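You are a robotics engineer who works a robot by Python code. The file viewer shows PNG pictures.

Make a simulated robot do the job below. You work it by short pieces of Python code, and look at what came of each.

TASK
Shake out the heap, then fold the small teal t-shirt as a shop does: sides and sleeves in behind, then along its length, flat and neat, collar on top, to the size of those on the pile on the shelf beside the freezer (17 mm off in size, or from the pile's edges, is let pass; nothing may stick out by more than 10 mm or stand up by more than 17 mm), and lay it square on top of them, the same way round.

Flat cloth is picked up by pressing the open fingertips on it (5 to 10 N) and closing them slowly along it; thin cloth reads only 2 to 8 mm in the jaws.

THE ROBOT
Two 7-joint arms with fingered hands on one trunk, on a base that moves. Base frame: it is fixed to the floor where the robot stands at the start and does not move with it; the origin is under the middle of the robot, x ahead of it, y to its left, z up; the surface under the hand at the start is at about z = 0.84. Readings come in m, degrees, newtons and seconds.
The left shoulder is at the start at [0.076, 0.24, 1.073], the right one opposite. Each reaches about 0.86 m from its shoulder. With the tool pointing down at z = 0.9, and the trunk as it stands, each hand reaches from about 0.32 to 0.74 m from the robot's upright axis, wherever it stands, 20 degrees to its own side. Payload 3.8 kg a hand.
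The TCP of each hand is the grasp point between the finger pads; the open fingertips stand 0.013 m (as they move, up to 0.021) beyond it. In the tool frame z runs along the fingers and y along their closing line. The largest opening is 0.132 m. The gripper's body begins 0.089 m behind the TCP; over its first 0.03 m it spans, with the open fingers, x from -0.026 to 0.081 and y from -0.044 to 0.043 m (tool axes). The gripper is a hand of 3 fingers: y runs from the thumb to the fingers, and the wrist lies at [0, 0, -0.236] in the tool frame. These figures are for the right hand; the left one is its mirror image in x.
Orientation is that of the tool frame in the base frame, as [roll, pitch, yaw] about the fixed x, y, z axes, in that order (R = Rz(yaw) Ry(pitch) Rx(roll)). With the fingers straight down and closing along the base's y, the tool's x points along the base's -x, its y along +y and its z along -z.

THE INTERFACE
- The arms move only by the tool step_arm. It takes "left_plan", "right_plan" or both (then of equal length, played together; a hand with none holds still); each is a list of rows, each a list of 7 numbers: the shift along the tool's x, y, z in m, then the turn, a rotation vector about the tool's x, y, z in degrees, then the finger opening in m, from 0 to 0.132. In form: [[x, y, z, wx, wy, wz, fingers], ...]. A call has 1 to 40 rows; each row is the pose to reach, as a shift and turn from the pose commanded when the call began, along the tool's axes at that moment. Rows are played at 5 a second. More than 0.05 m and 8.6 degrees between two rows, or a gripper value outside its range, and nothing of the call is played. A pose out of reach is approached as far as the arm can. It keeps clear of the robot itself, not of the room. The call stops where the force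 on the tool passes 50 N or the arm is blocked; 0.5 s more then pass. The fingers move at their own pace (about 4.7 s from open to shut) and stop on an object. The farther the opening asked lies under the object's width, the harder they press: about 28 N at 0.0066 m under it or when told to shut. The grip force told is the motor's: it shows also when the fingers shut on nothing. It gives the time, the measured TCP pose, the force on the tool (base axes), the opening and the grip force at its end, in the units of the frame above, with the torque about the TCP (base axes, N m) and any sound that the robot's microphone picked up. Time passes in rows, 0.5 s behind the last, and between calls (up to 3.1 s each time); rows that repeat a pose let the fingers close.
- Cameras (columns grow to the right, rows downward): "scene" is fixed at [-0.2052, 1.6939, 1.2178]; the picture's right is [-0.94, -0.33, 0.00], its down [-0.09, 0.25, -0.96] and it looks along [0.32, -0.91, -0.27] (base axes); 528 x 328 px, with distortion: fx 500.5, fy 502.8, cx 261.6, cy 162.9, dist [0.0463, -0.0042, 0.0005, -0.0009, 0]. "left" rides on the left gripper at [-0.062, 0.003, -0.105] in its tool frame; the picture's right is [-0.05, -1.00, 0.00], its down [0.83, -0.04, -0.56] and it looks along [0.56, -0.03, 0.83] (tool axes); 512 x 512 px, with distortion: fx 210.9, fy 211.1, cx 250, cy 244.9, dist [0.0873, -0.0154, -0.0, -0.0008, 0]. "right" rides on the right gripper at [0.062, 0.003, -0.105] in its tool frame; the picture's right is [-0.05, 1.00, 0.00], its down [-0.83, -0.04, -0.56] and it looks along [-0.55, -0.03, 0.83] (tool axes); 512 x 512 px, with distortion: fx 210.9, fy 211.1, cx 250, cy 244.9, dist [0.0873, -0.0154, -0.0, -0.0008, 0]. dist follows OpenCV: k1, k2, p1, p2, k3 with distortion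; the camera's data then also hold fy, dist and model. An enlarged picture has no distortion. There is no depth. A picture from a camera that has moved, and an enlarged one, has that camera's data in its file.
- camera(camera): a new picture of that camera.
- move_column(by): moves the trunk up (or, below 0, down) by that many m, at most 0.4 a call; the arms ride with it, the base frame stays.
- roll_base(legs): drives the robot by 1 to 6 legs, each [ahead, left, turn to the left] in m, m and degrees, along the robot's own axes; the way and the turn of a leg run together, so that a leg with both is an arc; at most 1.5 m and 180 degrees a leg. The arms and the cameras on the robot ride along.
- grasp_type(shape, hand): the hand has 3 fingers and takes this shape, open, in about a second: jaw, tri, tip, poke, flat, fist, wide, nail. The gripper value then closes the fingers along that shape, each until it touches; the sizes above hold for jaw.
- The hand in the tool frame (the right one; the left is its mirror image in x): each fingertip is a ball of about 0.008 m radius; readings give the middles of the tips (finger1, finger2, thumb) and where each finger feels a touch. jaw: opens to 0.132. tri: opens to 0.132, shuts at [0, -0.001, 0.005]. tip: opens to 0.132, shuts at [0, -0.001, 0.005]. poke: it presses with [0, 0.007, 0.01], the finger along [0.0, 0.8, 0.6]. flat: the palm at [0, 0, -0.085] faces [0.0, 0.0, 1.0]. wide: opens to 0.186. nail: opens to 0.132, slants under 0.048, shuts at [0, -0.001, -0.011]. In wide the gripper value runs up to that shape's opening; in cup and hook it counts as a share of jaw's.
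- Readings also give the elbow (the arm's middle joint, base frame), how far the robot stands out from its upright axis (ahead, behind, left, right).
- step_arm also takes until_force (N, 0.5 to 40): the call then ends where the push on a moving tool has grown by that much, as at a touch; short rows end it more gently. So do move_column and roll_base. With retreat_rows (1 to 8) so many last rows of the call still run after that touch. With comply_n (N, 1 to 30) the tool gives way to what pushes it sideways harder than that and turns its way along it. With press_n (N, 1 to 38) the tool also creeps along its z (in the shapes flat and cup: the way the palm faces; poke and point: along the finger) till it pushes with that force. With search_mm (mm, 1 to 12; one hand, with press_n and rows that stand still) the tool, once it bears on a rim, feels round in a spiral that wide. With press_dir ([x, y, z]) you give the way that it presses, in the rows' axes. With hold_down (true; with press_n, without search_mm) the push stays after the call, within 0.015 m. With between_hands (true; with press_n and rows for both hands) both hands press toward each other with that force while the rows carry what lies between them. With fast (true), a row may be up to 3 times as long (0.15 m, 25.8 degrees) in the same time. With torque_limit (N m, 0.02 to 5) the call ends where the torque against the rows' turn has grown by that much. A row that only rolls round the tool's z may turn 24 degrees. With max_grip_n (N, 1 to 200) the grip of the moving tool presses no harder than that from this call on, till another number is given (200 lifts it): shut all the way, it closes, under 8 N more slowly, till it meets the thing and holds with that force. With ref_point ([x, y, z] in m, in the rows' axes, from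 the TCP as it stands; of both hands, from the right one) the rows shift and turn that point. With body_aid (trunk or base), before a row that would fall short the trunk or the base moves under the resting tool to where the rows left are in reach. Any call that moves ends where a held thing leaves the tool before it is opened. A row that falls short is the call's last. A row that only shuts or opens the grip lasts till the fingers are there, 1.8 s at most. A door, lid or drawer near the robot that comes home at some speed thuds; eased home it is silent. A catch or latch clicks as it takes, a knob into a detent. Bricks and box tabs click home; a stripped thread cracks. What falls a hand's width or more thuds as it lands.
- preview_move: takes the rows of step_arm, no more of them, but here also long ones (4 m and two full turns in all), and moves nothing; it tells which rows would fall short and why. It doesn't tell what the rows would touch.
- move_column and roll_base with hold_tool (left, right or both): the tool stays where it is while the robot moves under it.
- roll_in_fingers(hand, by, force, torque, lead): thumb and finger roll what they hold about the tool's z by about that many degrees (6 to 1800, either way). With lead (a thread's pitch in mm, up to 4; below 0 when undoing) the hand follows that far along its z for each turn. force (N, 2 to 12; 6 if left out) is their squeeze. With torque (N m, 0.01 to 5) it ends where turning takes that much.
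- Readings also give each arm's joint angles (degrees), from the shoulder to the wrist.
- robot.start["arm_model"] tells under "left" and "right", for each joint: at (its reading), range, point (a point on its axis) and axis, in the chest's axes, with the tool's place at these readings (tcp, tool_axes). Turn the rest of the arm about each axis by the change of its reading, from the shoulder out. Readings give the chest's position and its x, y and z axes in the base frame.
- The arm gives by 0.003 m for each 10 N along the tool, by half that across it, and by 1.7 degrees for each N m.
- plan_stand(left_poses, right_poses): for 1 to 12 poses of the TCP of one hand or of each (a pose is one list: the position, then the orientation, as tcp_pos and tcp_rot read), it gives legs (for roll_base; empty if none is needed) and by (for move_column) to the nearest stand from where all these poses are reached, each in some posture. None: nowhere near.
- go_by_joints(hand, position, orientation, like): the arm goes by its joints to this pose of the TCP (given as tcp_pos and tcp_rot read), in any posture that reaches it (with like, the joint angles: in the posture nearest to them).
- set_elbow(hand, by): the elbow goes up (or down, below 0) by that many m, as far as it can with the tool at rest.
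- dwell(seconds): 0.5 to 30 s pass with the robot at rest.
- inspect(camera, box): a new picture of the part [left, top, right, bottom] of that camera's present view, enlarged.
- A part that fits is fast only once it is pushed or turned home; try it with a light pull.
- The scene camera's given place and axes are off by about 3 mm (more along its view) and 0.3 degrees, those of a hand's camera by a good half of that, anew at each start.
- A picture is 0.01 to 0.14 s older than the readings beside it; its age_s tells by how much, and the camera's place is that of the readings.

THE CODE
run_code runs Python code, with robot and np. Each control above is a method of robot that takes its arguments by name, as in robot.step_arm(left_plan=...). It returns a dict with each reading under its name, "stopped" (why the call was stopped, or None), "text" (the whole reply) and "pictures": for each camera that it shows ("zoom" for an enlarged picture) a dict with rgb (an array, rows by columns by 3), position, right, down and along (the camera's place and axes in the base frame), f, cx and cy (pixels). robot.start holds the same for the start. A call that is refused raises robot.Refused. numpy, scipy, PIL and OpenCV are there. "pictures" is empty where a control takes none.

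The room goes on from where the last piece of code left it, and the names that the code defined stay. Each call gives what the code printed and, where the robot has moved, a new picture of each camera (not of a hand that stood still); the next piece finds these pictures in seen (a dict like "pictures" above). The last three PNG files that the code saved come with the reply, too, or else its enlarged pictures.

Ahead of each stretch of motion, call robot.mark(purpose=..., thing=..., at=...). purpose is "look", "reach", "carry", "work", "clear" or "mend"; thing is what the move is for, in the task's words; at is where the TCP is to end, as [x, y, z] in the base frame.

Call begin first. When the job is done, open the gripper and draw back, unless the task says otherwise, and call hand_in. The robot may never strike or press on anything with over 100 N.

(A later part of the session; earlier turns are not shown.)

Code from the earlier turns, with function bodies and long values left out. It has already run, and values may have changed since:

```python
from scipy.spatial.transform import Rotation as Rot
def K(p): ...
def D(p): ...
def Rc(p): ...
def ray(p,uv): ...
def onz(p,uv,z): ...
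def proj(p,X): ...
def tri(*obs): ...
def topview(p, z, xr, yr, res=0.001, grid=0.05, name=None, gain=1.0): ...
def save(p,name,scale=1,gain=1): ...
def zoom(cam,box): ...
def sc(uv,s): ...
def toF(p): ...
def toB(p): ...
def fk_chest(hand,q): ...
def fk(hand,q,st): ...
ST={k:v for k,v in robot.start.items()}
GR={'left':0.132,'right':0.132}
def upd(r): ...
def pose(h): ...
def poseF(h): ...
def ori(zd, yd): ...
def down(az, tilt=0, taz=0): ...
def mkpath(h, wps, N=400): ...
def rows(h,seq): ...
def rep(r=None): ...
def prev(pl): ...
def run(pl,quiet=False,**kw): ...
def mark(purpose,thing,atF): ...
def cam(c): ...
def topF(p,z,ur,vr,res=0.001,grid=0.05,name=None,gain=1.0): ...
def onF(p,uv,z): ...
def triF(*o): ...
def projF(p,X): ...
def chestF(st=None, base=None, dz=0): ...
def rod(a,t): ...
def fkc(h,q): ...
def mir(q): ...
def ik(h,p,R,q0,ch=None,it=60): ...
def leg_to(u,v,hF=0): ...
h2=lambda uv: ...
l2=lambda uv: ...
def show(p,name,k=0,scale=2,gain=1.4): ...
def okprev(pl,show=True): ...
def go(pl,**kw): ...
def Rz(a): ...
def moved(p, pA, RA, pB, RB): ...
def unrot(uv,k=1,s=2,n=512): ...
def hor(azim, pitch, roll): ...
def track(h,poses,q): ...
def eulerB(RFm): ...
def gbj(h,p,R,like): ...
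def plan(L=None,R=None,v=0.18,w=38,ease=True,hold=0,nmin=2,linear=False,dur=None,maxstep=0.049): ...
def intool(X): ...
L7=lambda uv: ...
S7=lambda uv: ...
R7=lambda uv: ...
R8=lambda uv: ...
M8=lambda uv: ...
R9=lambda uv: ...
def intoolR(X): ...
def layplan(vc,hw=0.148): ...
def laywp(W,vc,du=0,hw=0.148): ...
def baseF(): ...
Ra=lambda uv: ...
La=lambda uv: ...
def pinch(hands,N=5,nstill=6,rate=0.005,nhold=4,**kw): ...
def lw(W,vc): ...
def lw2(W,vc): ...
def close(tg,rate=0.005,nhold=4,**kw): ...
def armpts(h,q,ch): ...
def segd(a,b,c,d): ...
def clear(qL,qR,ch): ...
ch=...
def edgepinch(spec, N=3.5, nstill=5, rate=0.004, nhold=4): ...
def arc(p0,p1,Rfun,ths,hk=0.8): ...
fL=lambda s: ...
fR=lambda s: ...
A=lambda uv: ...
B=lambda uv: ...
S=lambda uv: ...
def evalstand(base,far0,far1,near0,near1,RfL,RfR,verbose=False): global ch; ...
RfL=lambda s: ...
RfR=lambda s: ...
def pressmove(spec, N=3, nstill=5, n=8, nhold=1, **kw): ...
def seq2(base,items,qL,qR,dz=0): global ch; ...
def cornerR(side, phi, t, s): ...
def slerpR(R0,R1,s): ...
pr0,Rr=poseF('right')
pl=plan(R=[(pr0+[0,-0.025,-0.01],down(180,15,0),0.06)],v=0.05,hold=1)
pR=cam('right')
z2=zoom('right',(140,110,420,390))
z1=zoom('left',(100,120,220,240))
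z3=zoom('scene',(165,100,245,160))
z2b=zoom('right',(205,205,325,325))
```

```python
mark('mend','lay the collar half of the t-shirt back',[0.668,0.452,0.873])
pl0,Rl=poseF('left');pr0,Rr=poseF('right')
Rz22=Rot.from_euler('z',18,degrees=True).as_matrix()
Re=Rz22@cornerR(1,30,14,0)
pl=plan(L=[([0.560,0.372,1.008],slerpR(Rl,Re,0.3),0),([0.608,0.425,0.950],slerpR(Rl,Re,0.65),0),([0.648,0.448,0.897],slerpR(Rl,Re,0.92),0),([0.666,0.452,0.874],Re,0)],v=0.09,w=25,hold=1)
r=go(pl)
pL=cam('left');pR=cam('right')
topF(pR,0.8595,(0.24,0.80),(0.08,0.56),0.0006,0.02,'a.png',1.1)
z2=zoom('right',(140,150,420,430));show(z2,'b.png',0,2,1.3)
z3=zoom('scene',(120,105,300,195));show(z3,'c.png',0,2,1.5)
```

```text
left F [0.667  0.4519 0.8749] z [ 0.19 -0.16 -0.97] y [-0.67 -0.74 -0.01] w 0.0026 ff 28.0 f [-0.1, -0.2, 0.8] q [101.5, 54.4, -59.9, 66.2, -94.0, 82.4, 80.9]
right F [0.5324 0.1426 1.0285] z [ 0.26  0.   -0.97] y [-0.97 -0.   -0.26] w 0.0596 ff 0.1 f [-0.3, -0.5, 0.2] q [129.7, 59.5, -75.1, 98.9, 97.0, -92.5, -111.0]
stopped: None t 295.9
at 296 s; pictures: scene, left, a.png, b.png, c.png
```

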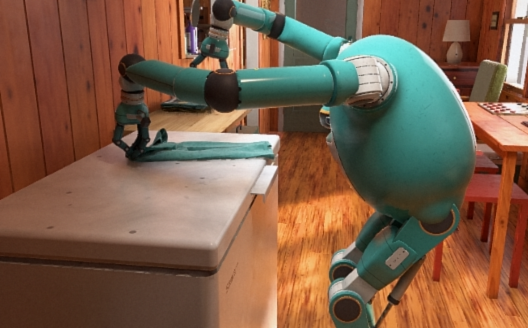

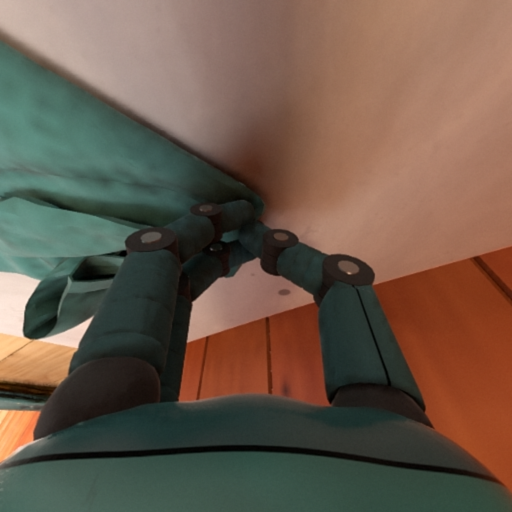

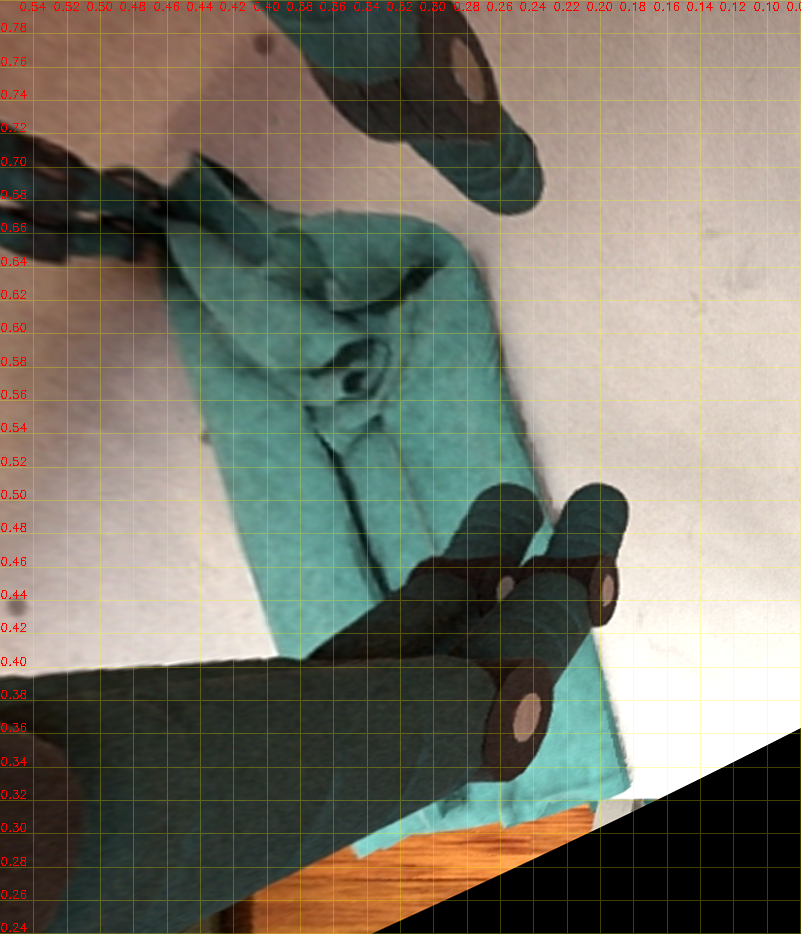

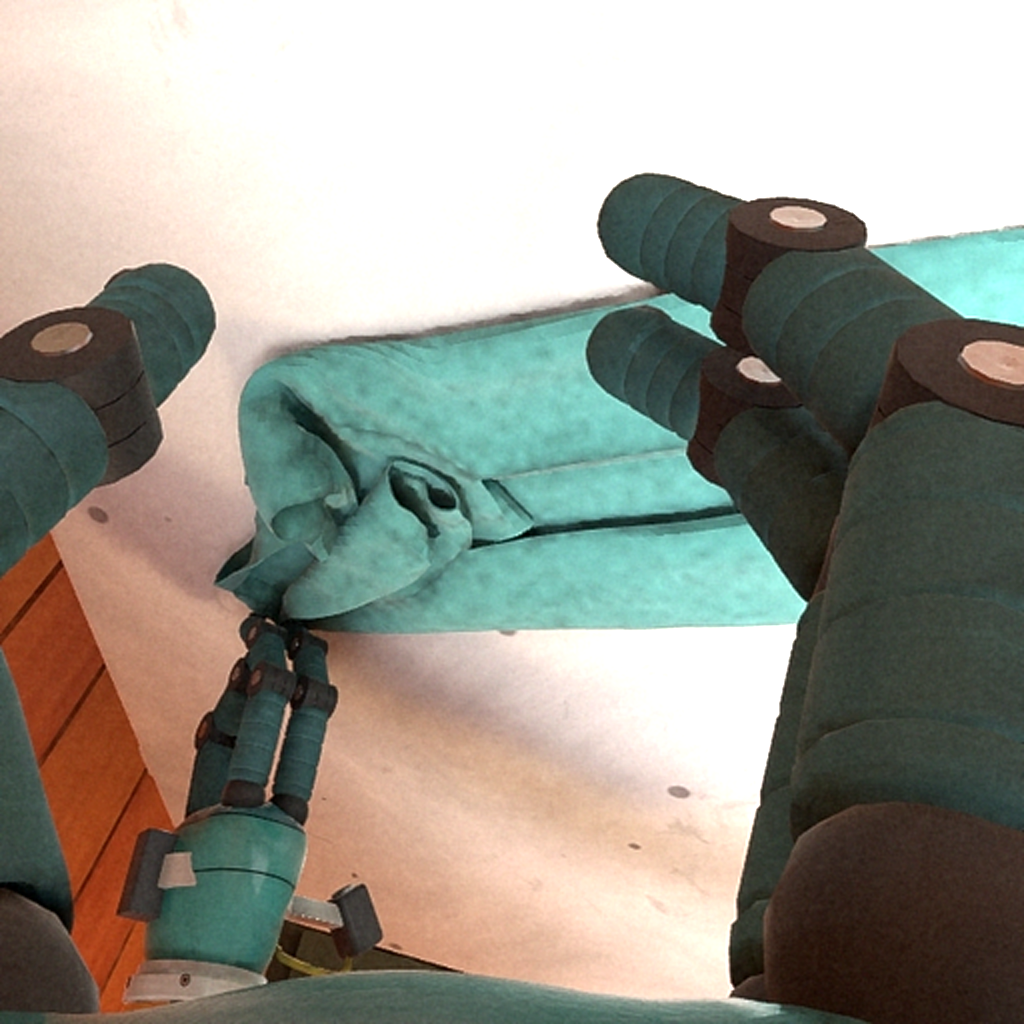

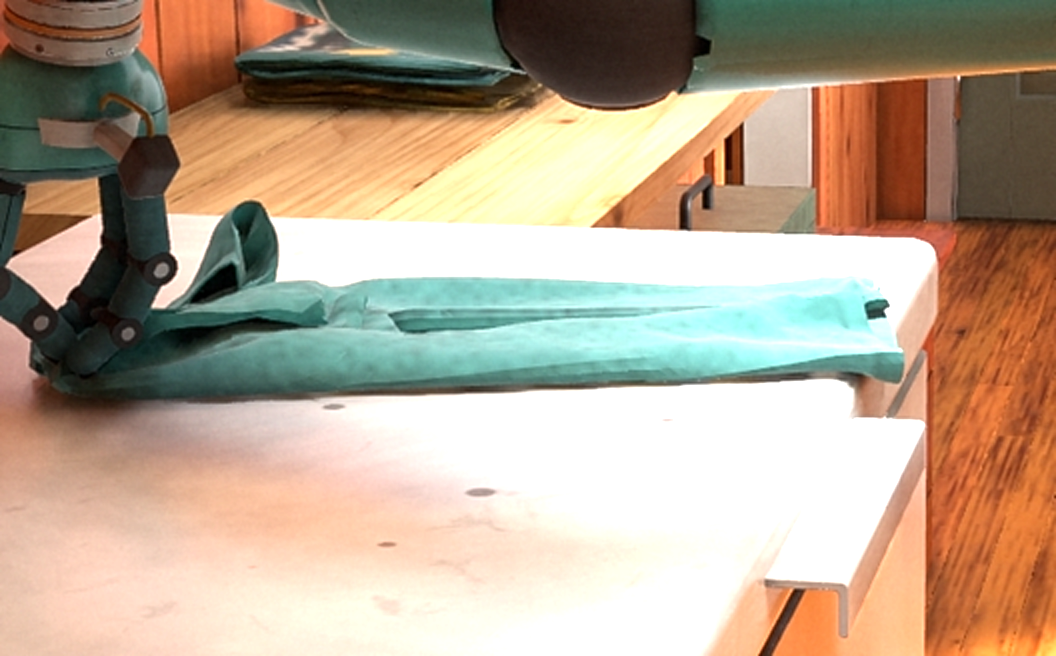

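```python
z1=zoom('left',(0,190,190,380));show(z1,'a.png',0,2,1.8)
z2=zoom('right',(195,235,305,345));show(z2,'b.png',0,2,1.3)
z3=zoom('scene',(115,122,203,177));show(z3,'c.png',0,2,1.7)
```

```text
at 296 s; pictures: a.png, b.png, c.png
```

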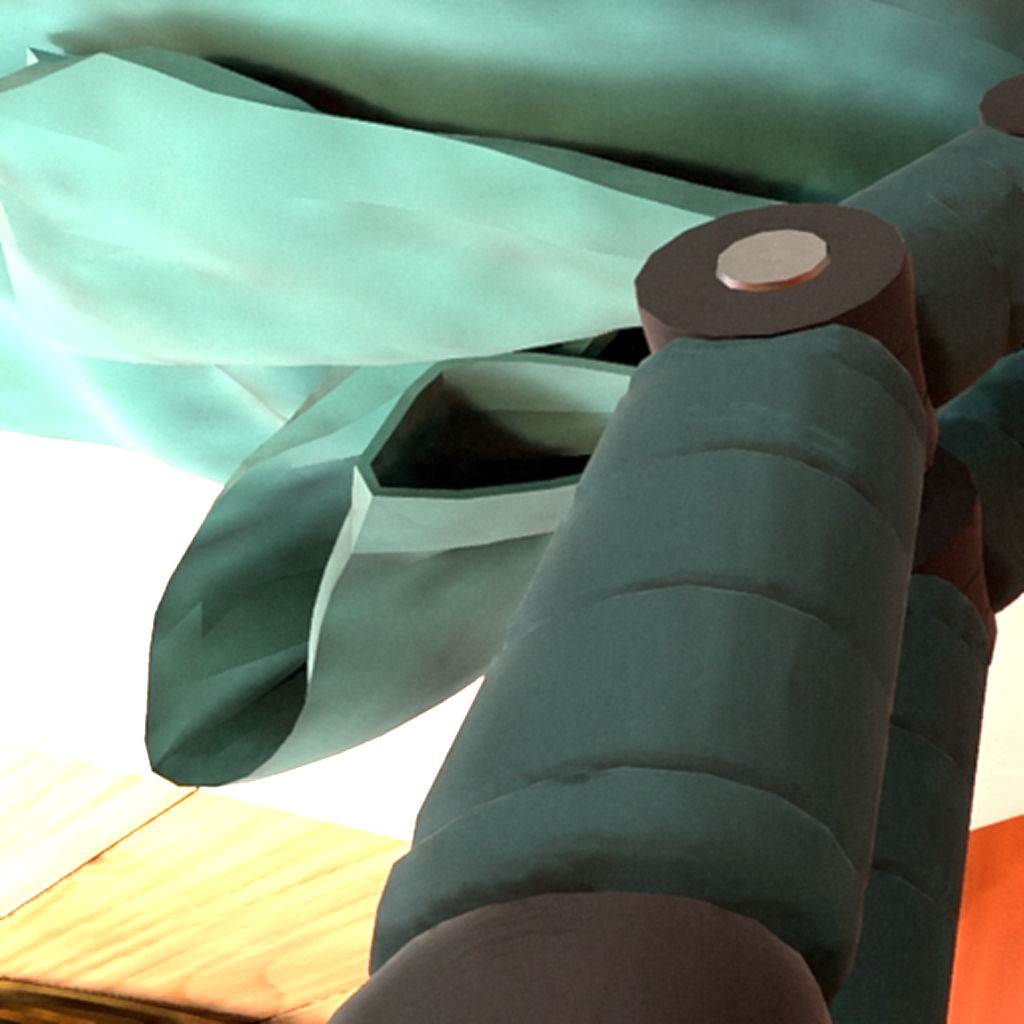

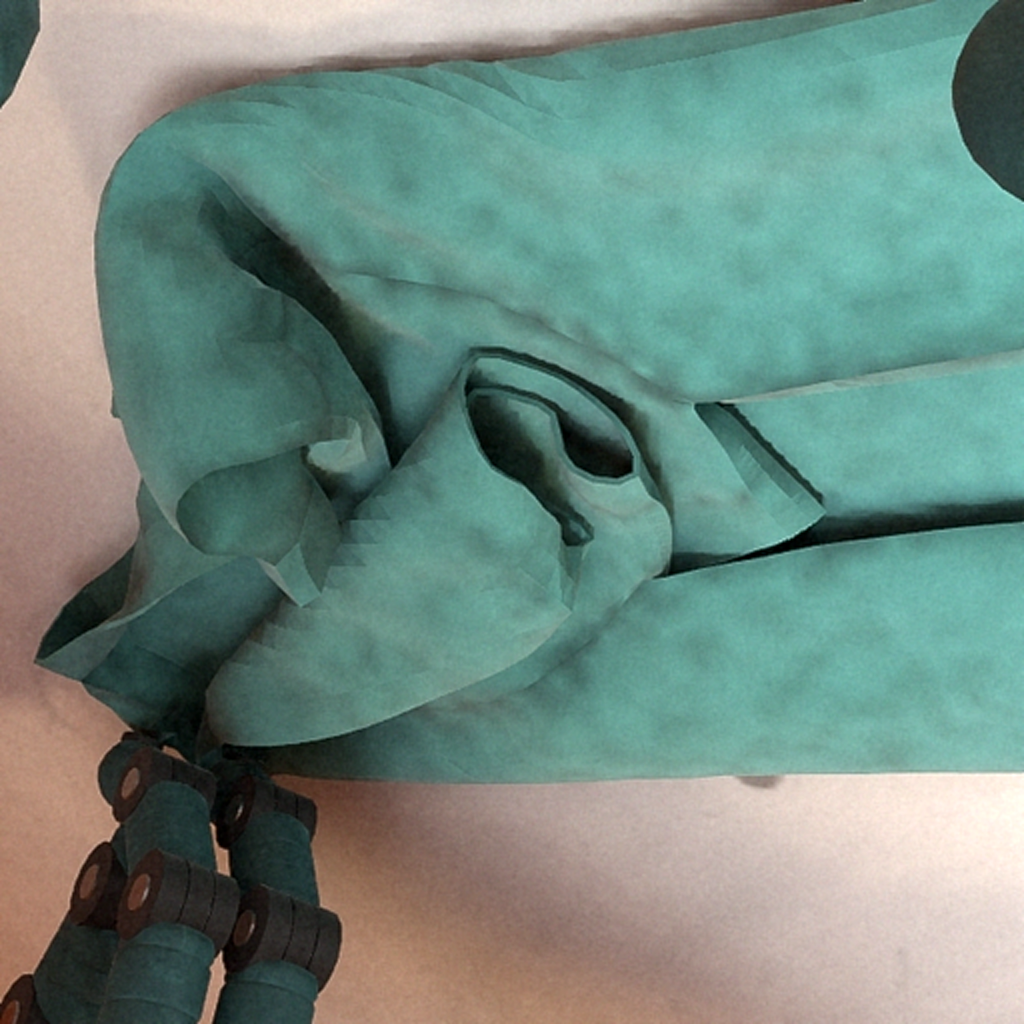

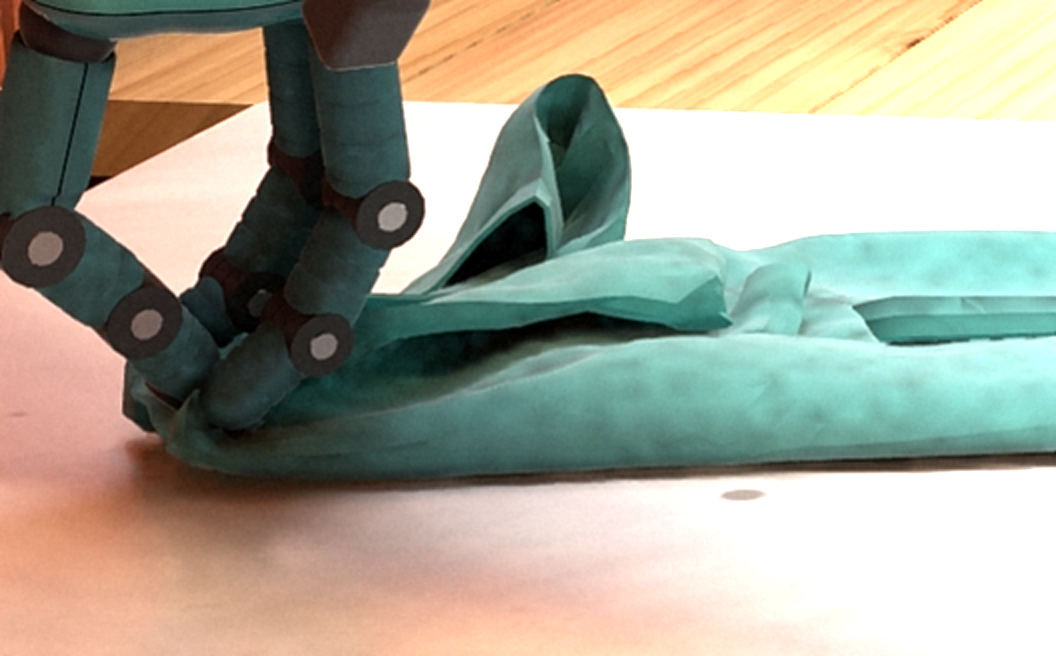

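```python
S=lambda uv: sc(uv,2)
print('neck',triF((z1,S((360,466))),(z2,S((305,604))),(z3,S((541,181)))))
print('neck L-R',triF((z1,S((360,466))),(z2,S((305,604)))))
print('top',triF((z1,S((185,783))),(z2,S((245,462))),(z3,S((575,76)))))
print('top L-S',triF((z1,S((185,783))),(z3,S((575,76)))))
print('top L-R',triF((z1,S((185,783))),(z2,S((245,462)))))
print('near rim',triF((z1,S((147,735))),(z2,S((303,450))),(z3,S((598,86)))))
print('far rim',triF((z1,S((305,700))),(z2,S((178,520))),(z3,S((537,108)))))
print('L neck',triF((z2,S((36,661))),(z3,S((124,410)))))
print('sleeve cuff',triF((z2,S((572,608))),(z3,S((722,285)))), triF((z2,S((572,608))),(z1,S((105,55)))))
for uv in [(160,120),(300,72),(800,10),(390,782),(1000,773),(822,512)]: print(uv,onF(z2,S(uv),0.862))
```

```text
neck (array([0.6169, 0.3616, 0.898 ]), [0.0059, 0.0008, 0.0062])
neck L-R (array([0.6189, 0.3656, 0.8938]), [0.0005, 0.0005])
top (array([0.6225, 0.3122, 0.914 ]), [0.0053, 0.0057, 0.0051])
top L-S (array([0.6282, 0.2993, 0.9124]), [0.004, 0.004])
top L-R (array([0.6231, 0.3151, 0.9103]), [0.0044, 0.0044])
near rim (array([0.6157, 0.312 , 0.9105]), [0.0063, 0.0078, 0.0064])
far rim (array([0.6301, 0.3283, 0.9101]), [0.0055, 0.0025, 0.0051])
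L neck (array([0.6967, 0.4302, 0.8655]), [0.0057, 0.0057])
sleeve cuff (array([0.5691, 0.3671, 0.8818]), [0.0013, 0.0013]) (array([0.5775, 0.3787, 0.8722]), [0.0045, 0.0045])
(160, 120) [0.6493 0.2801 0.862 ]
(300, 72) [0.6206 0.2662 0.862 ]
(800, 10) [0.5342 0.244  0.862 ]
(390, 782) [0.621  0.4601 0.862 ]
(1000, 773) [0.4884 0.418  0.862 ]
(822, 512) [0.5266 0.353  0.862 ]
at 296 s; pictures: none, as the robot has not moved
```

```python
Rf=down(193,14,13);tg=np.array([0.628,0.314,0.902])
mark('mend','right shoulder corner of the t-shirt',tg)
pl=plan(R=[(tg-0.075*Rf[:,2]+[0,-0.03,0],Rf,0.055),(tg-0.03*Rf[:,2],Rf,0.055)],v=0.13,hold=1)
r=go(pl)
pR=cam('right')
z2=zoom('right',(130,100,390,360));show(z2,'b.png',0,2,1.5)
z1=zoom('left',(0,220,200,420));show(z1,'a.png',0,2,1.6)
z3=zoom('scene',(125,110,213,165));show(z3,'c.png',0,2,1.7)
```

```text
left F [0.6669 0.4516 0.875 ] z [ 0.19 -0.16 -0.97] y [-0.67 -0.74 -0.01] w 0.0026 ff 27.6 f [-0.2, 0.2, 0.6] q [101.6, 54.4, -59.9, 66.4, -94.1, 82.5, 81.0]
right F [0.6213 0.3121 0.9305] z [ 0.23  0.05 -0.97] y [-0.95 -0.21 -0.24] w 0.0559 ff 0.0 f [-0.4, -0.5, 0.5] q [125.9, 24.1, -80.4, 56.0, 91.0, -82.5, -132.8]
stopped: None t 298.5
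at 299 s; pictures: scene, right, b.png, a.png, c.png
```

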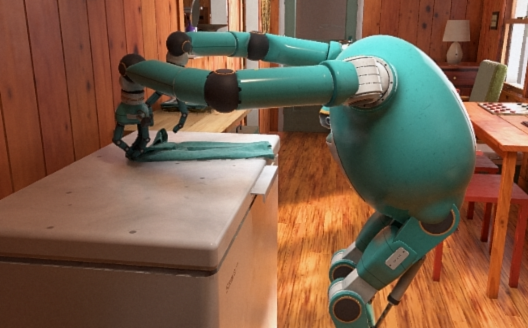

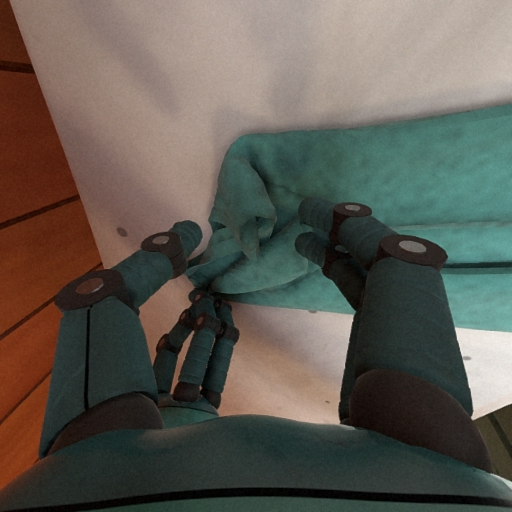

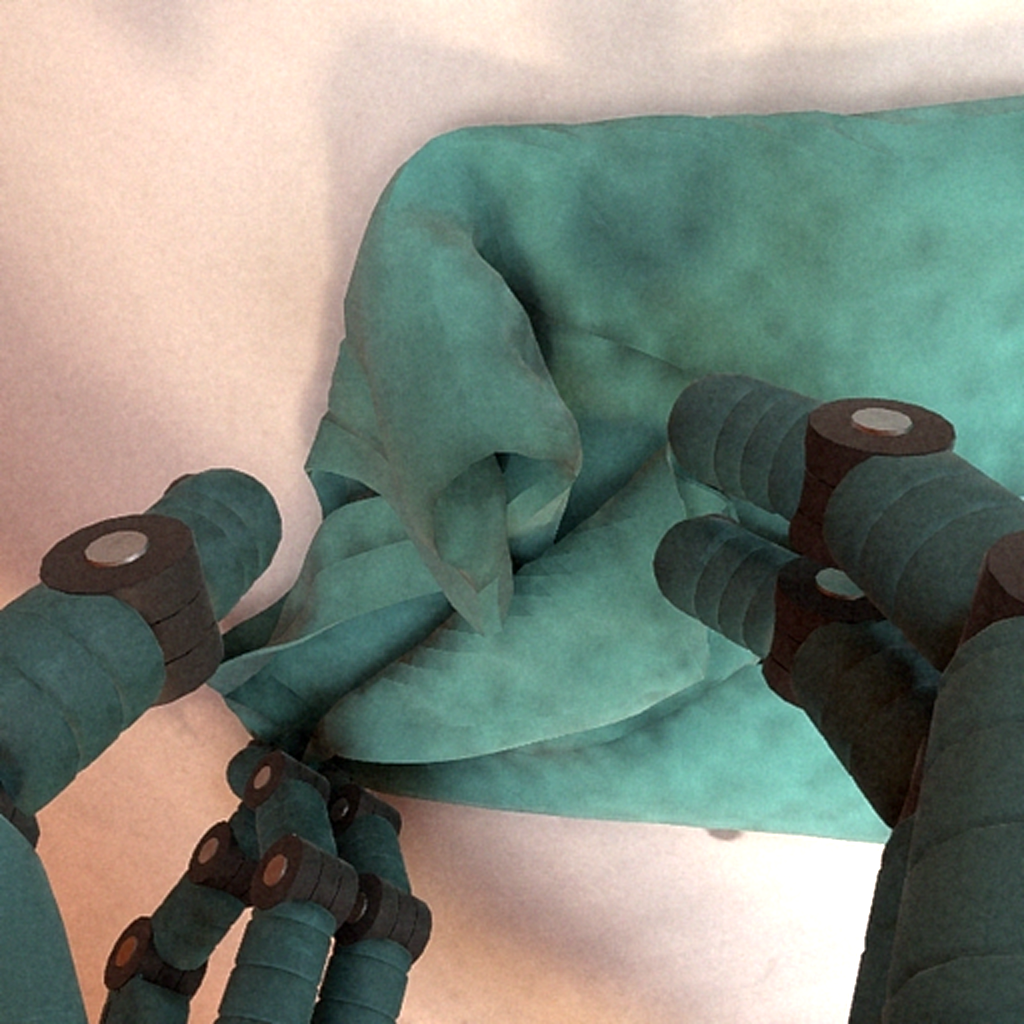

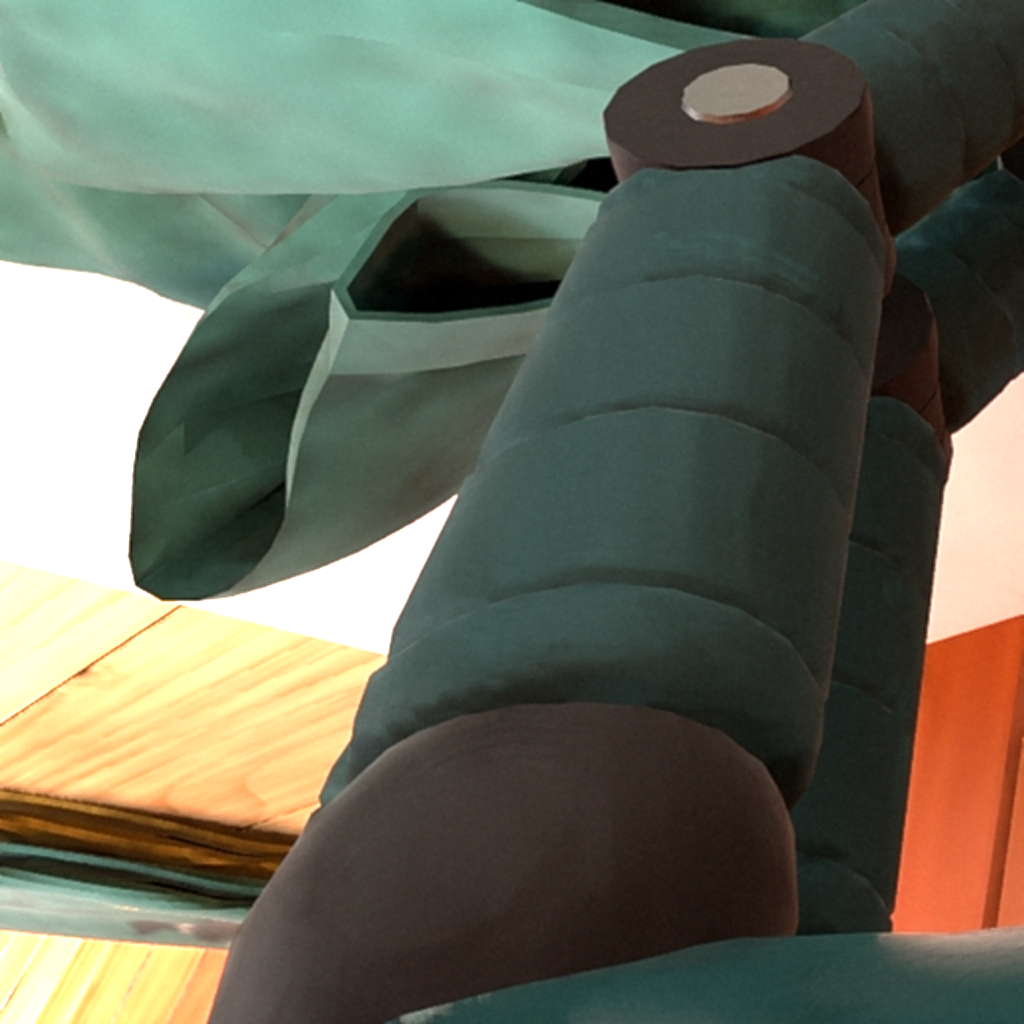

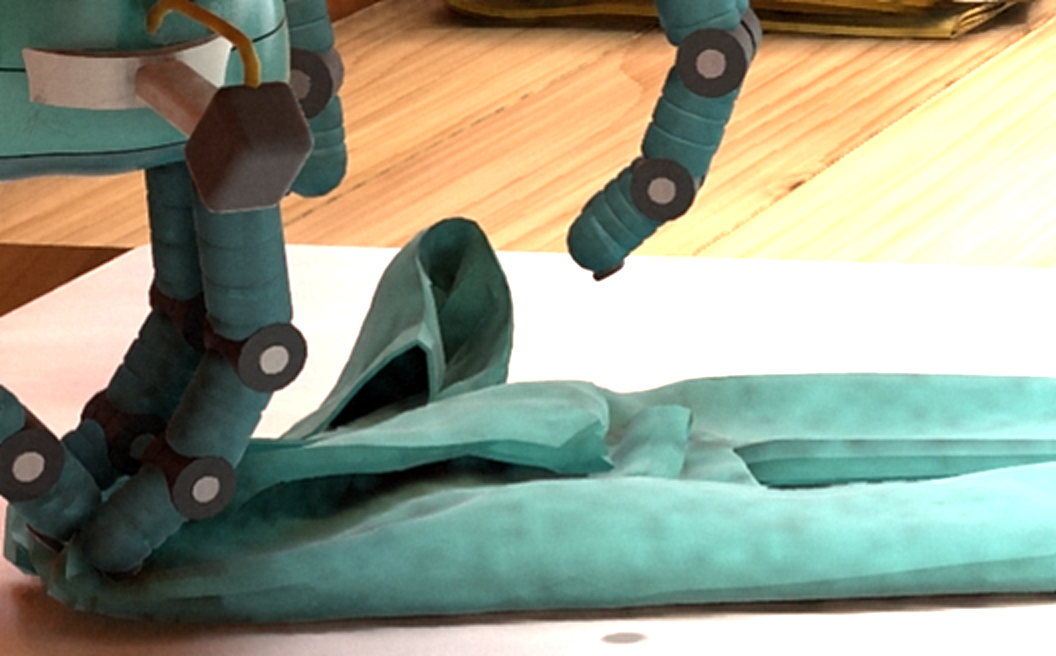

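```python
print('top R-S',triF((z2,S((495,453))),(z3,S((455,218)))),'R-L',triF((z2,S((495,453))),(z1,S((160,598)))))
print('neck R-S',triF((z2,S((490,634))),(z3,S((423,326)))),'R-L',triF((z2,S((490,634))),(z1,S((335,290)))))
tg=np.array([0.628,0.314,0.903])
pl=plan(R=[(tg,Rf,0.045)],v=0.06)
r=go(pl)
r=close({'right':(tg,Rf)},rate=0.005,nhold=3)
z2=zoom('right',(130,100,390,360));show(z2,'b.png',0,2,1.5)
z1=zoom('left',(0,220,200,420));show(z1,'a.png',0,2,1.6)
z3=zoom('scene',(125,110,213,165));show(z3,'c.png',0,2,1.7)
```

```text
top R-S (array([0.6224, 0.3081, 0.9182]), [0.0017, 0.0017]) R-L (array([0.6241, 0.3114, 0.9114]), [0.0024, 0.0024])
neck R-S (array([0.6163, 0.3552, 0.902 ]), [0.0002, 0.0002]) R-L (array([0.6177, 0.3633, 0.8926]), [0.0005, 0.0005])
left F [0.6669 0.4516 0.8749] z [ 0.19 -0.16 -0.97] y [-0.67 -0.74 -0.01] w 0.0026 ff 28.1 f [-0.1, 0.0, 0.7] q [101.6, 54.4, -59.9, 66.4, -94.1, 82.5, 81.0]
right F [0.6274 0.314  0.9029] z [ 0.24  0.06 -0.97] y [-0.94 -0.22 -0.25] w 0.0451 ff 0.1 f [0.0, -0.8, 0.1] q [123.2, 23.5, -80.7, 55.7, 89.0, -79.6, -133.2]
stopped: None t 300.0
left F [0.6669 0.4516 0.8748] z [ 0.19 -0.16 -0.97] y [-0.67 -0.74 -0.01] w 0.0026 ff 28.0 f [-0.1, 0.1, 0.8] q [101.6, 54.4, -59.9, 66.4, -94.1, 82.5, 81.0]
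right F [0.6283 0.314  0.9029] z [ 0.24  0.06 -0.97] y [-0.94 -0.22 -0.25] w 0.0078 ff 27.9 f [0.2, -1.3, 0.6] q [123.2, 23.3, -80.7, 55.3, 89.0, -79.6, -133.4]
stopped: None t 303.0
at 303 s; pictures: scene, right, b.png, a.png, c.png
```

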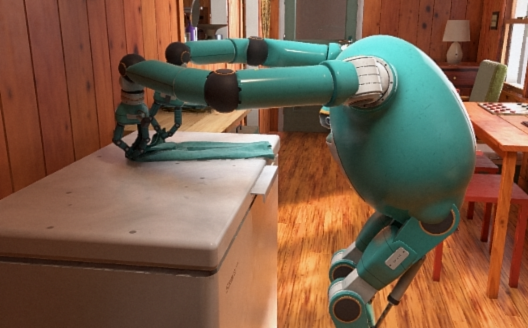

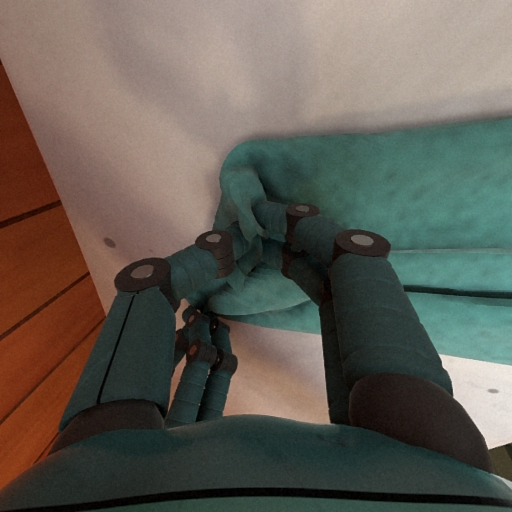

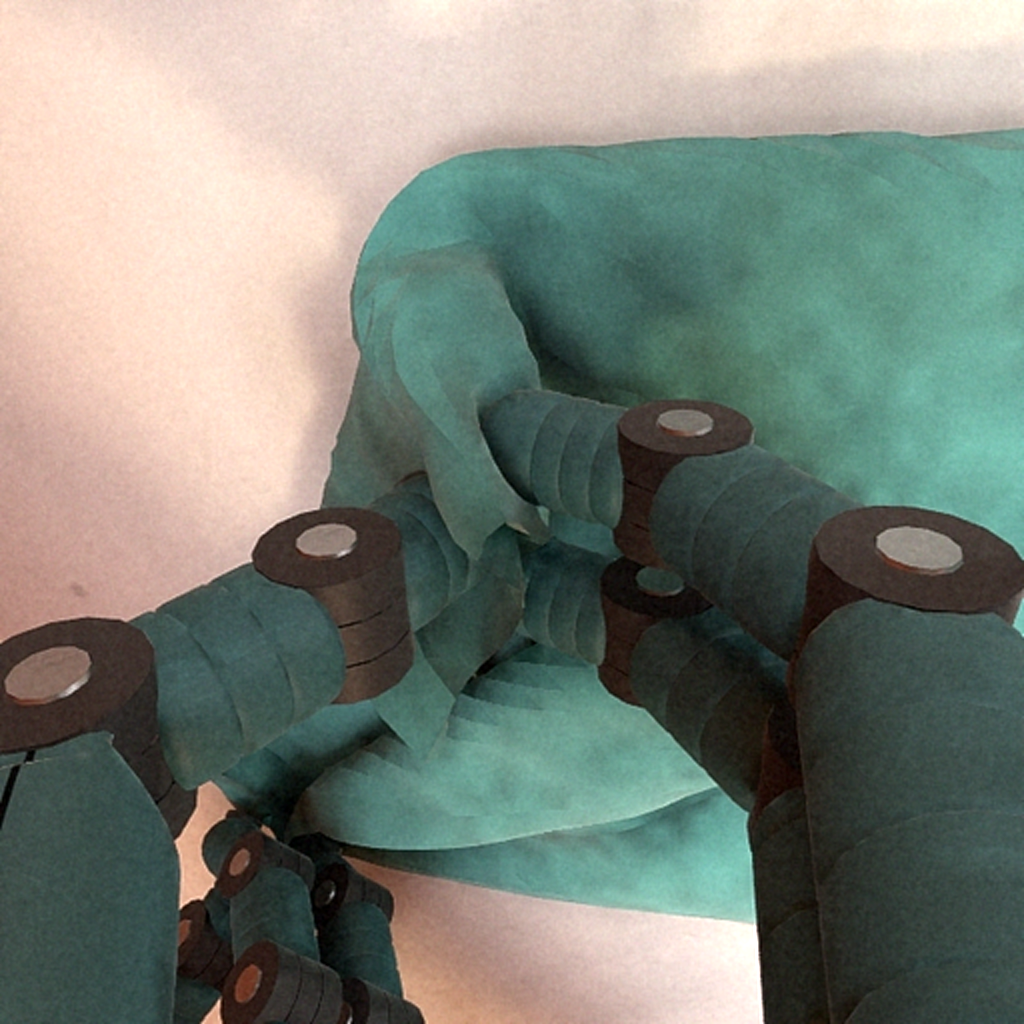

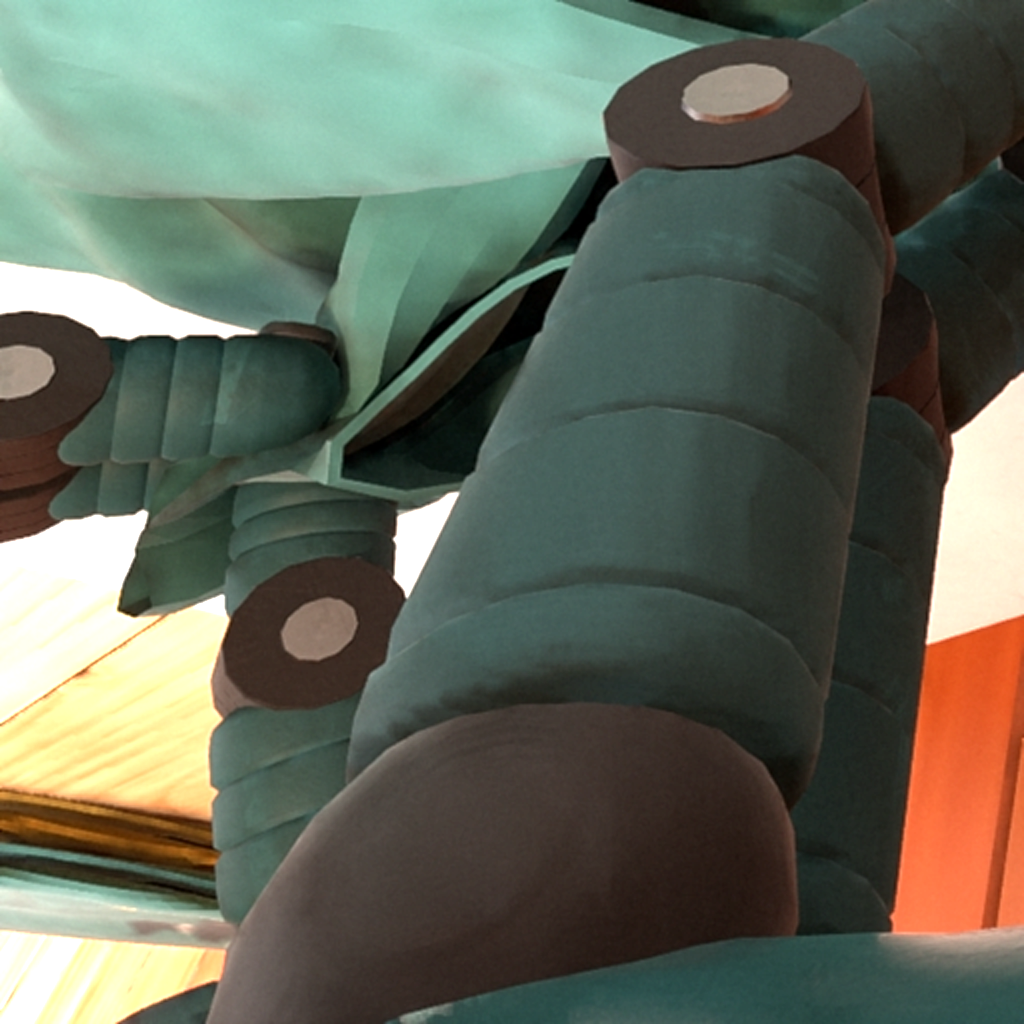

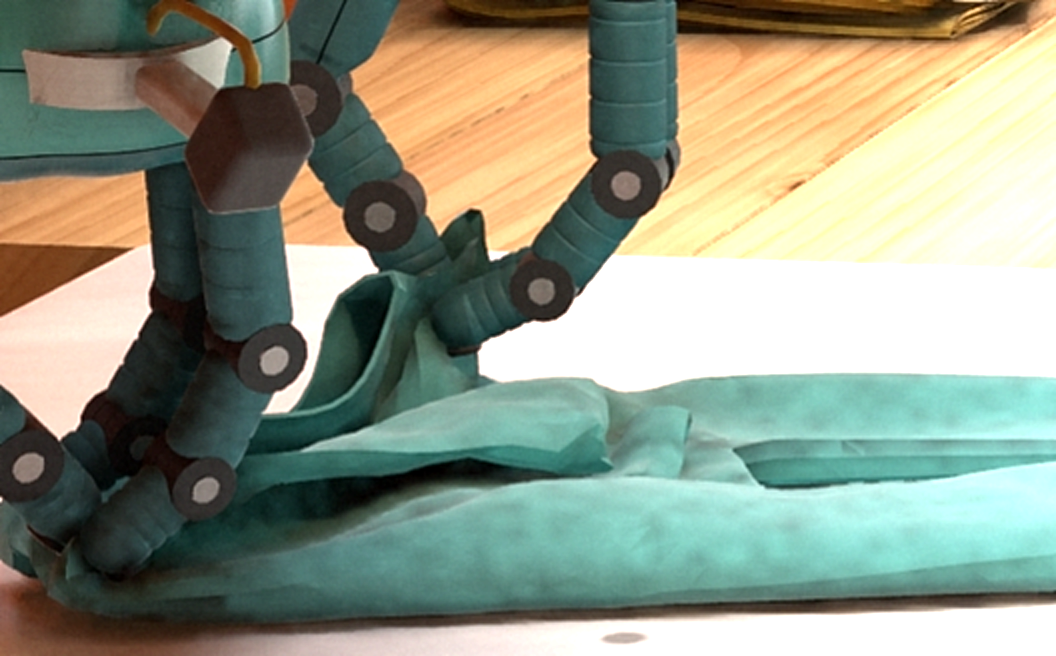

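```python
AZ=17.0;O=np.array([0.304,0.266,0.0])
aG=np.array([np.cos(np.radians(AZ)),np.sin(np.radians(AZ)),0]);lG=np.array([-aG[1],aG[0],0]);ez=np.array([0,0,1.])
def foldpose(a,h,slope,tilt,tw,lL=0.073,lR=-0.070,inw=10):
    # a,h: left pinch point; slope: direction (deg from +a toward down) in which the cloth leaves the hands
    d=aG*np.cos(np.radians(slope))-ez*np.sin(np.radians(slope))
    RL=Rot.from_euler('z',AZ-inw,degrees=True).as_matrix()@down(180,tilt,0)@Rz(-(tw+inw*np.cos(np.radians(tilt))))
    RR=Rot.from_euler('z',AZ,degrees=True).as_matrix()@down(180,tilt,0)
    RR=Rot.from_rotvec(-RR[:,1]*np.radians(-12)).as_matrix()@RR
    if (RR[:,2]@lG)<0: RR=Rot.from_rotvec(RR[:,1]*np.radians(-24)).as_matrix()@RR
    PL=O+a*aG+lL*lG+(0.852+h)*ez;PR=O+a*aG+lR*lG+(0.8575+h)*ez+0.016*d
    return (PL-0.008*RL[:,2],RL,0),(PR-0.005*RR[:,2],RR,0)
P1=[foldpose(0.389,0.06,120,18,22),foldpose(0.345,0.105,100,24,17),foldpose(0.295,0.155,95,31,12),foldpose(0.25,0.19,90,37,10),foldpose(0.215,0.20,90,40,10)]
P2=[foldpose(0.175,0.188,85,42,8),foldpose(0.12,0.135,75,44,6),foldpose(0.065,0.08,60,45,5),foldpose(0.035,0.048,35,46,5),foldpose(0.023,0.03,15,46,5)]
def ikseq(base,P,q=None,dz=0):
    global ch
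    ch=chestF(base=base,dz=dz)
    qL,qR=q or (np.array(ST['left_joint angles']),np.array(ST['right_joint angles']))
    for l_,r_ in P:
        qL,e1,r1,_=ik('left',l_[0],l_[1],qL,ch);qR,e2,r2,_=ik('right',r_[0],r_[1],qR,ch)
        print(np.round(l_[0],3),qL.round(0),round(e1,3),round(r1,1),np.round(r_[0],3),qR.round(0),round(e2,3),round(r2,1),'cl',round(clear(qL,qR,ch),3))
    return qL,qR
print(P1[0][0][1].round(2),P1[0][1][1].round(2),P2[-1][0][1].round(2),P2[-1][1][1].round(2),sep='\n')
q=ikseq(tuple(baseF()),P1);print();q=ikseq((-0.22,0.2,3),P1[-1:]+P2,q)
```

```text
[[ 0.6  -0.74  0.31]
 [-0.79 -0.62  0.04]
 [ 0.16 -0.26 -0.95]]
[[ 0.35 -0.91  0.23]
 [-0.92 -0.28  0.29]
 [-0.2  -0.31 -0.93]]
[[ 0.26 -0.65  0.71]
 [-0.95 -0.29  0.09]
 [ 0.15 -0.7  -0.69]]
[[ 0.43 -0.66  0.61]
 [-0.89 -0.2   0.4 ]
 [-0.14 -0.72 -0.68]]
[0.652 0.449 0.92 ] [115.  60. -77.  80. -96.  80.  86.] 0.0 0.0 [0.688 0.309 0.908] [ 119.   21.  -70.   38.   91.  -73. -157.] 0.0 0.0 cl 0.145
[0.609 0.436 0.964] [123.  67. -82.  97. -97.  79.  92.] 0.0 0.0 [0.65  0.298 0.951] [ 119.   36.  -71.   68.   87.  -71. -140.] 0.0 0.0 cl 0.145
[0.561 0.422 1.014] [129.  72. -82. 112. -99.  83.  98.] 0.0 0.0 [0.603 0.283 1.001] [ 121.   47.  -71.   90.   83.  -69. -127.] 0.0 0.0 cl 0.145
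[0.517 0.408 1.048] [ 134.   74.  -80.  123. -100.   87.  104.] 0.0 0.0 [0.561 0.27  1.035] [ 123.   54.  -69.  105.   79.  -70. -117.] 0.0 0.0 cl 0.145
[0.483 0.398 1.058] [ 137.   74.  -79.  131. -100.   90.  111.] 0.0 0.0 [0.527 0.26  1.045] [ 124.   58.  -68.  115.   76.  -71. -110.] 0.0 0.0 cl 0.146

[0.483 0.398 1.058] [ 129.   59.  -83.   83. -105.   74.   77.] 0.0 0.0 [0.527 0.26  1.045] [ 123.   36.  -69.   56.   83.  -63. -149.] 0.0 0.0 cl 0.146
[0.445 0.386 1.046] [ 128.   63.  -82.   96. -110.   76.   85.] 0.0 0.0 [0.49  0.249 1.033] [ 122.   45.  -72.   75.   78.  -60. -136.] 0.0 0.0 cl 0.146
[0.392 0.37  0.993] [ 125.   66.  -85.  113. -118.   77.   98.] 0.0 0.0 [0.44  0.233 0.981] [ 117.   53.  -75.   96.   67.  -57. -121.] 0.0 0.0 cl 0.146
[0.339 0.354 0.938] [ 122.   65.  -89.  126. -127.   81.  112.] 0.0 0.0 [0.391 0.218 0.927] [ 110.   57.  -77.  110.   54.  -57. -108.] 0.0 0.0 cl 0.146
[0.31  0.345 0.906] [ 121.   62.  -93.  132. -133.   84.  120.] 0.0 0.0 [0.367 0.211 0.9  ] [ 107.   58.  -78.  117.   47.  -58. -102.] 0.0 0.0 cl 0.146
[0.299 0.342 0.888] [ 119.   60.  -95.  133. -136.   85.  124.] 0.0 0.0 [0.358 0.208 0.887] [ 105.   59.  -78.  119.   44.  -58. -100.] 0.0 0.0 cl 0.146
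at 303 s; pictures: none, as the robot has not moved
```

```python
mark('work','fold the t-shirt along its length',P2[-1][0][0])
pl=plan(L=[P1[0][0]],R=[P1[0][1]],v=0.05,w=15,hold=1)
r=go(pl)
pL=cam('left');pR=cam('right')
z3=zoom('scene',(120,100,300,200));show(z3,'c.png',0,2,1.5)
show(pL,'a.png',0);show(pR,'b.png',0)
```

```text
left F [0.6525 0.4494 0.9198] z [ 0.3   0.04 -0.95] y [-0.74 -0.62 -0.26] w 0.0026 ff 28.4 f [-0.4, -0.2, 0.6] q [107.2, 57.2, -64.0, 79.6, -103.1, 87.5, 84.1]
right F [0.6879 0.3094 0.9081] z [ 0.23  0.28 -0.93] y [-0.91 -0.28 -0.3 ] w 0.0078 ff 28.2 f [-0.2, -0.8, 0.4] q [119.6, 20.9, -72.6, 36.4, 93.6, -73.2, -157.5]
stopped: None t 305.0
at 305 s; pictures: scene, right, left, c.png, a.png, b.png
```

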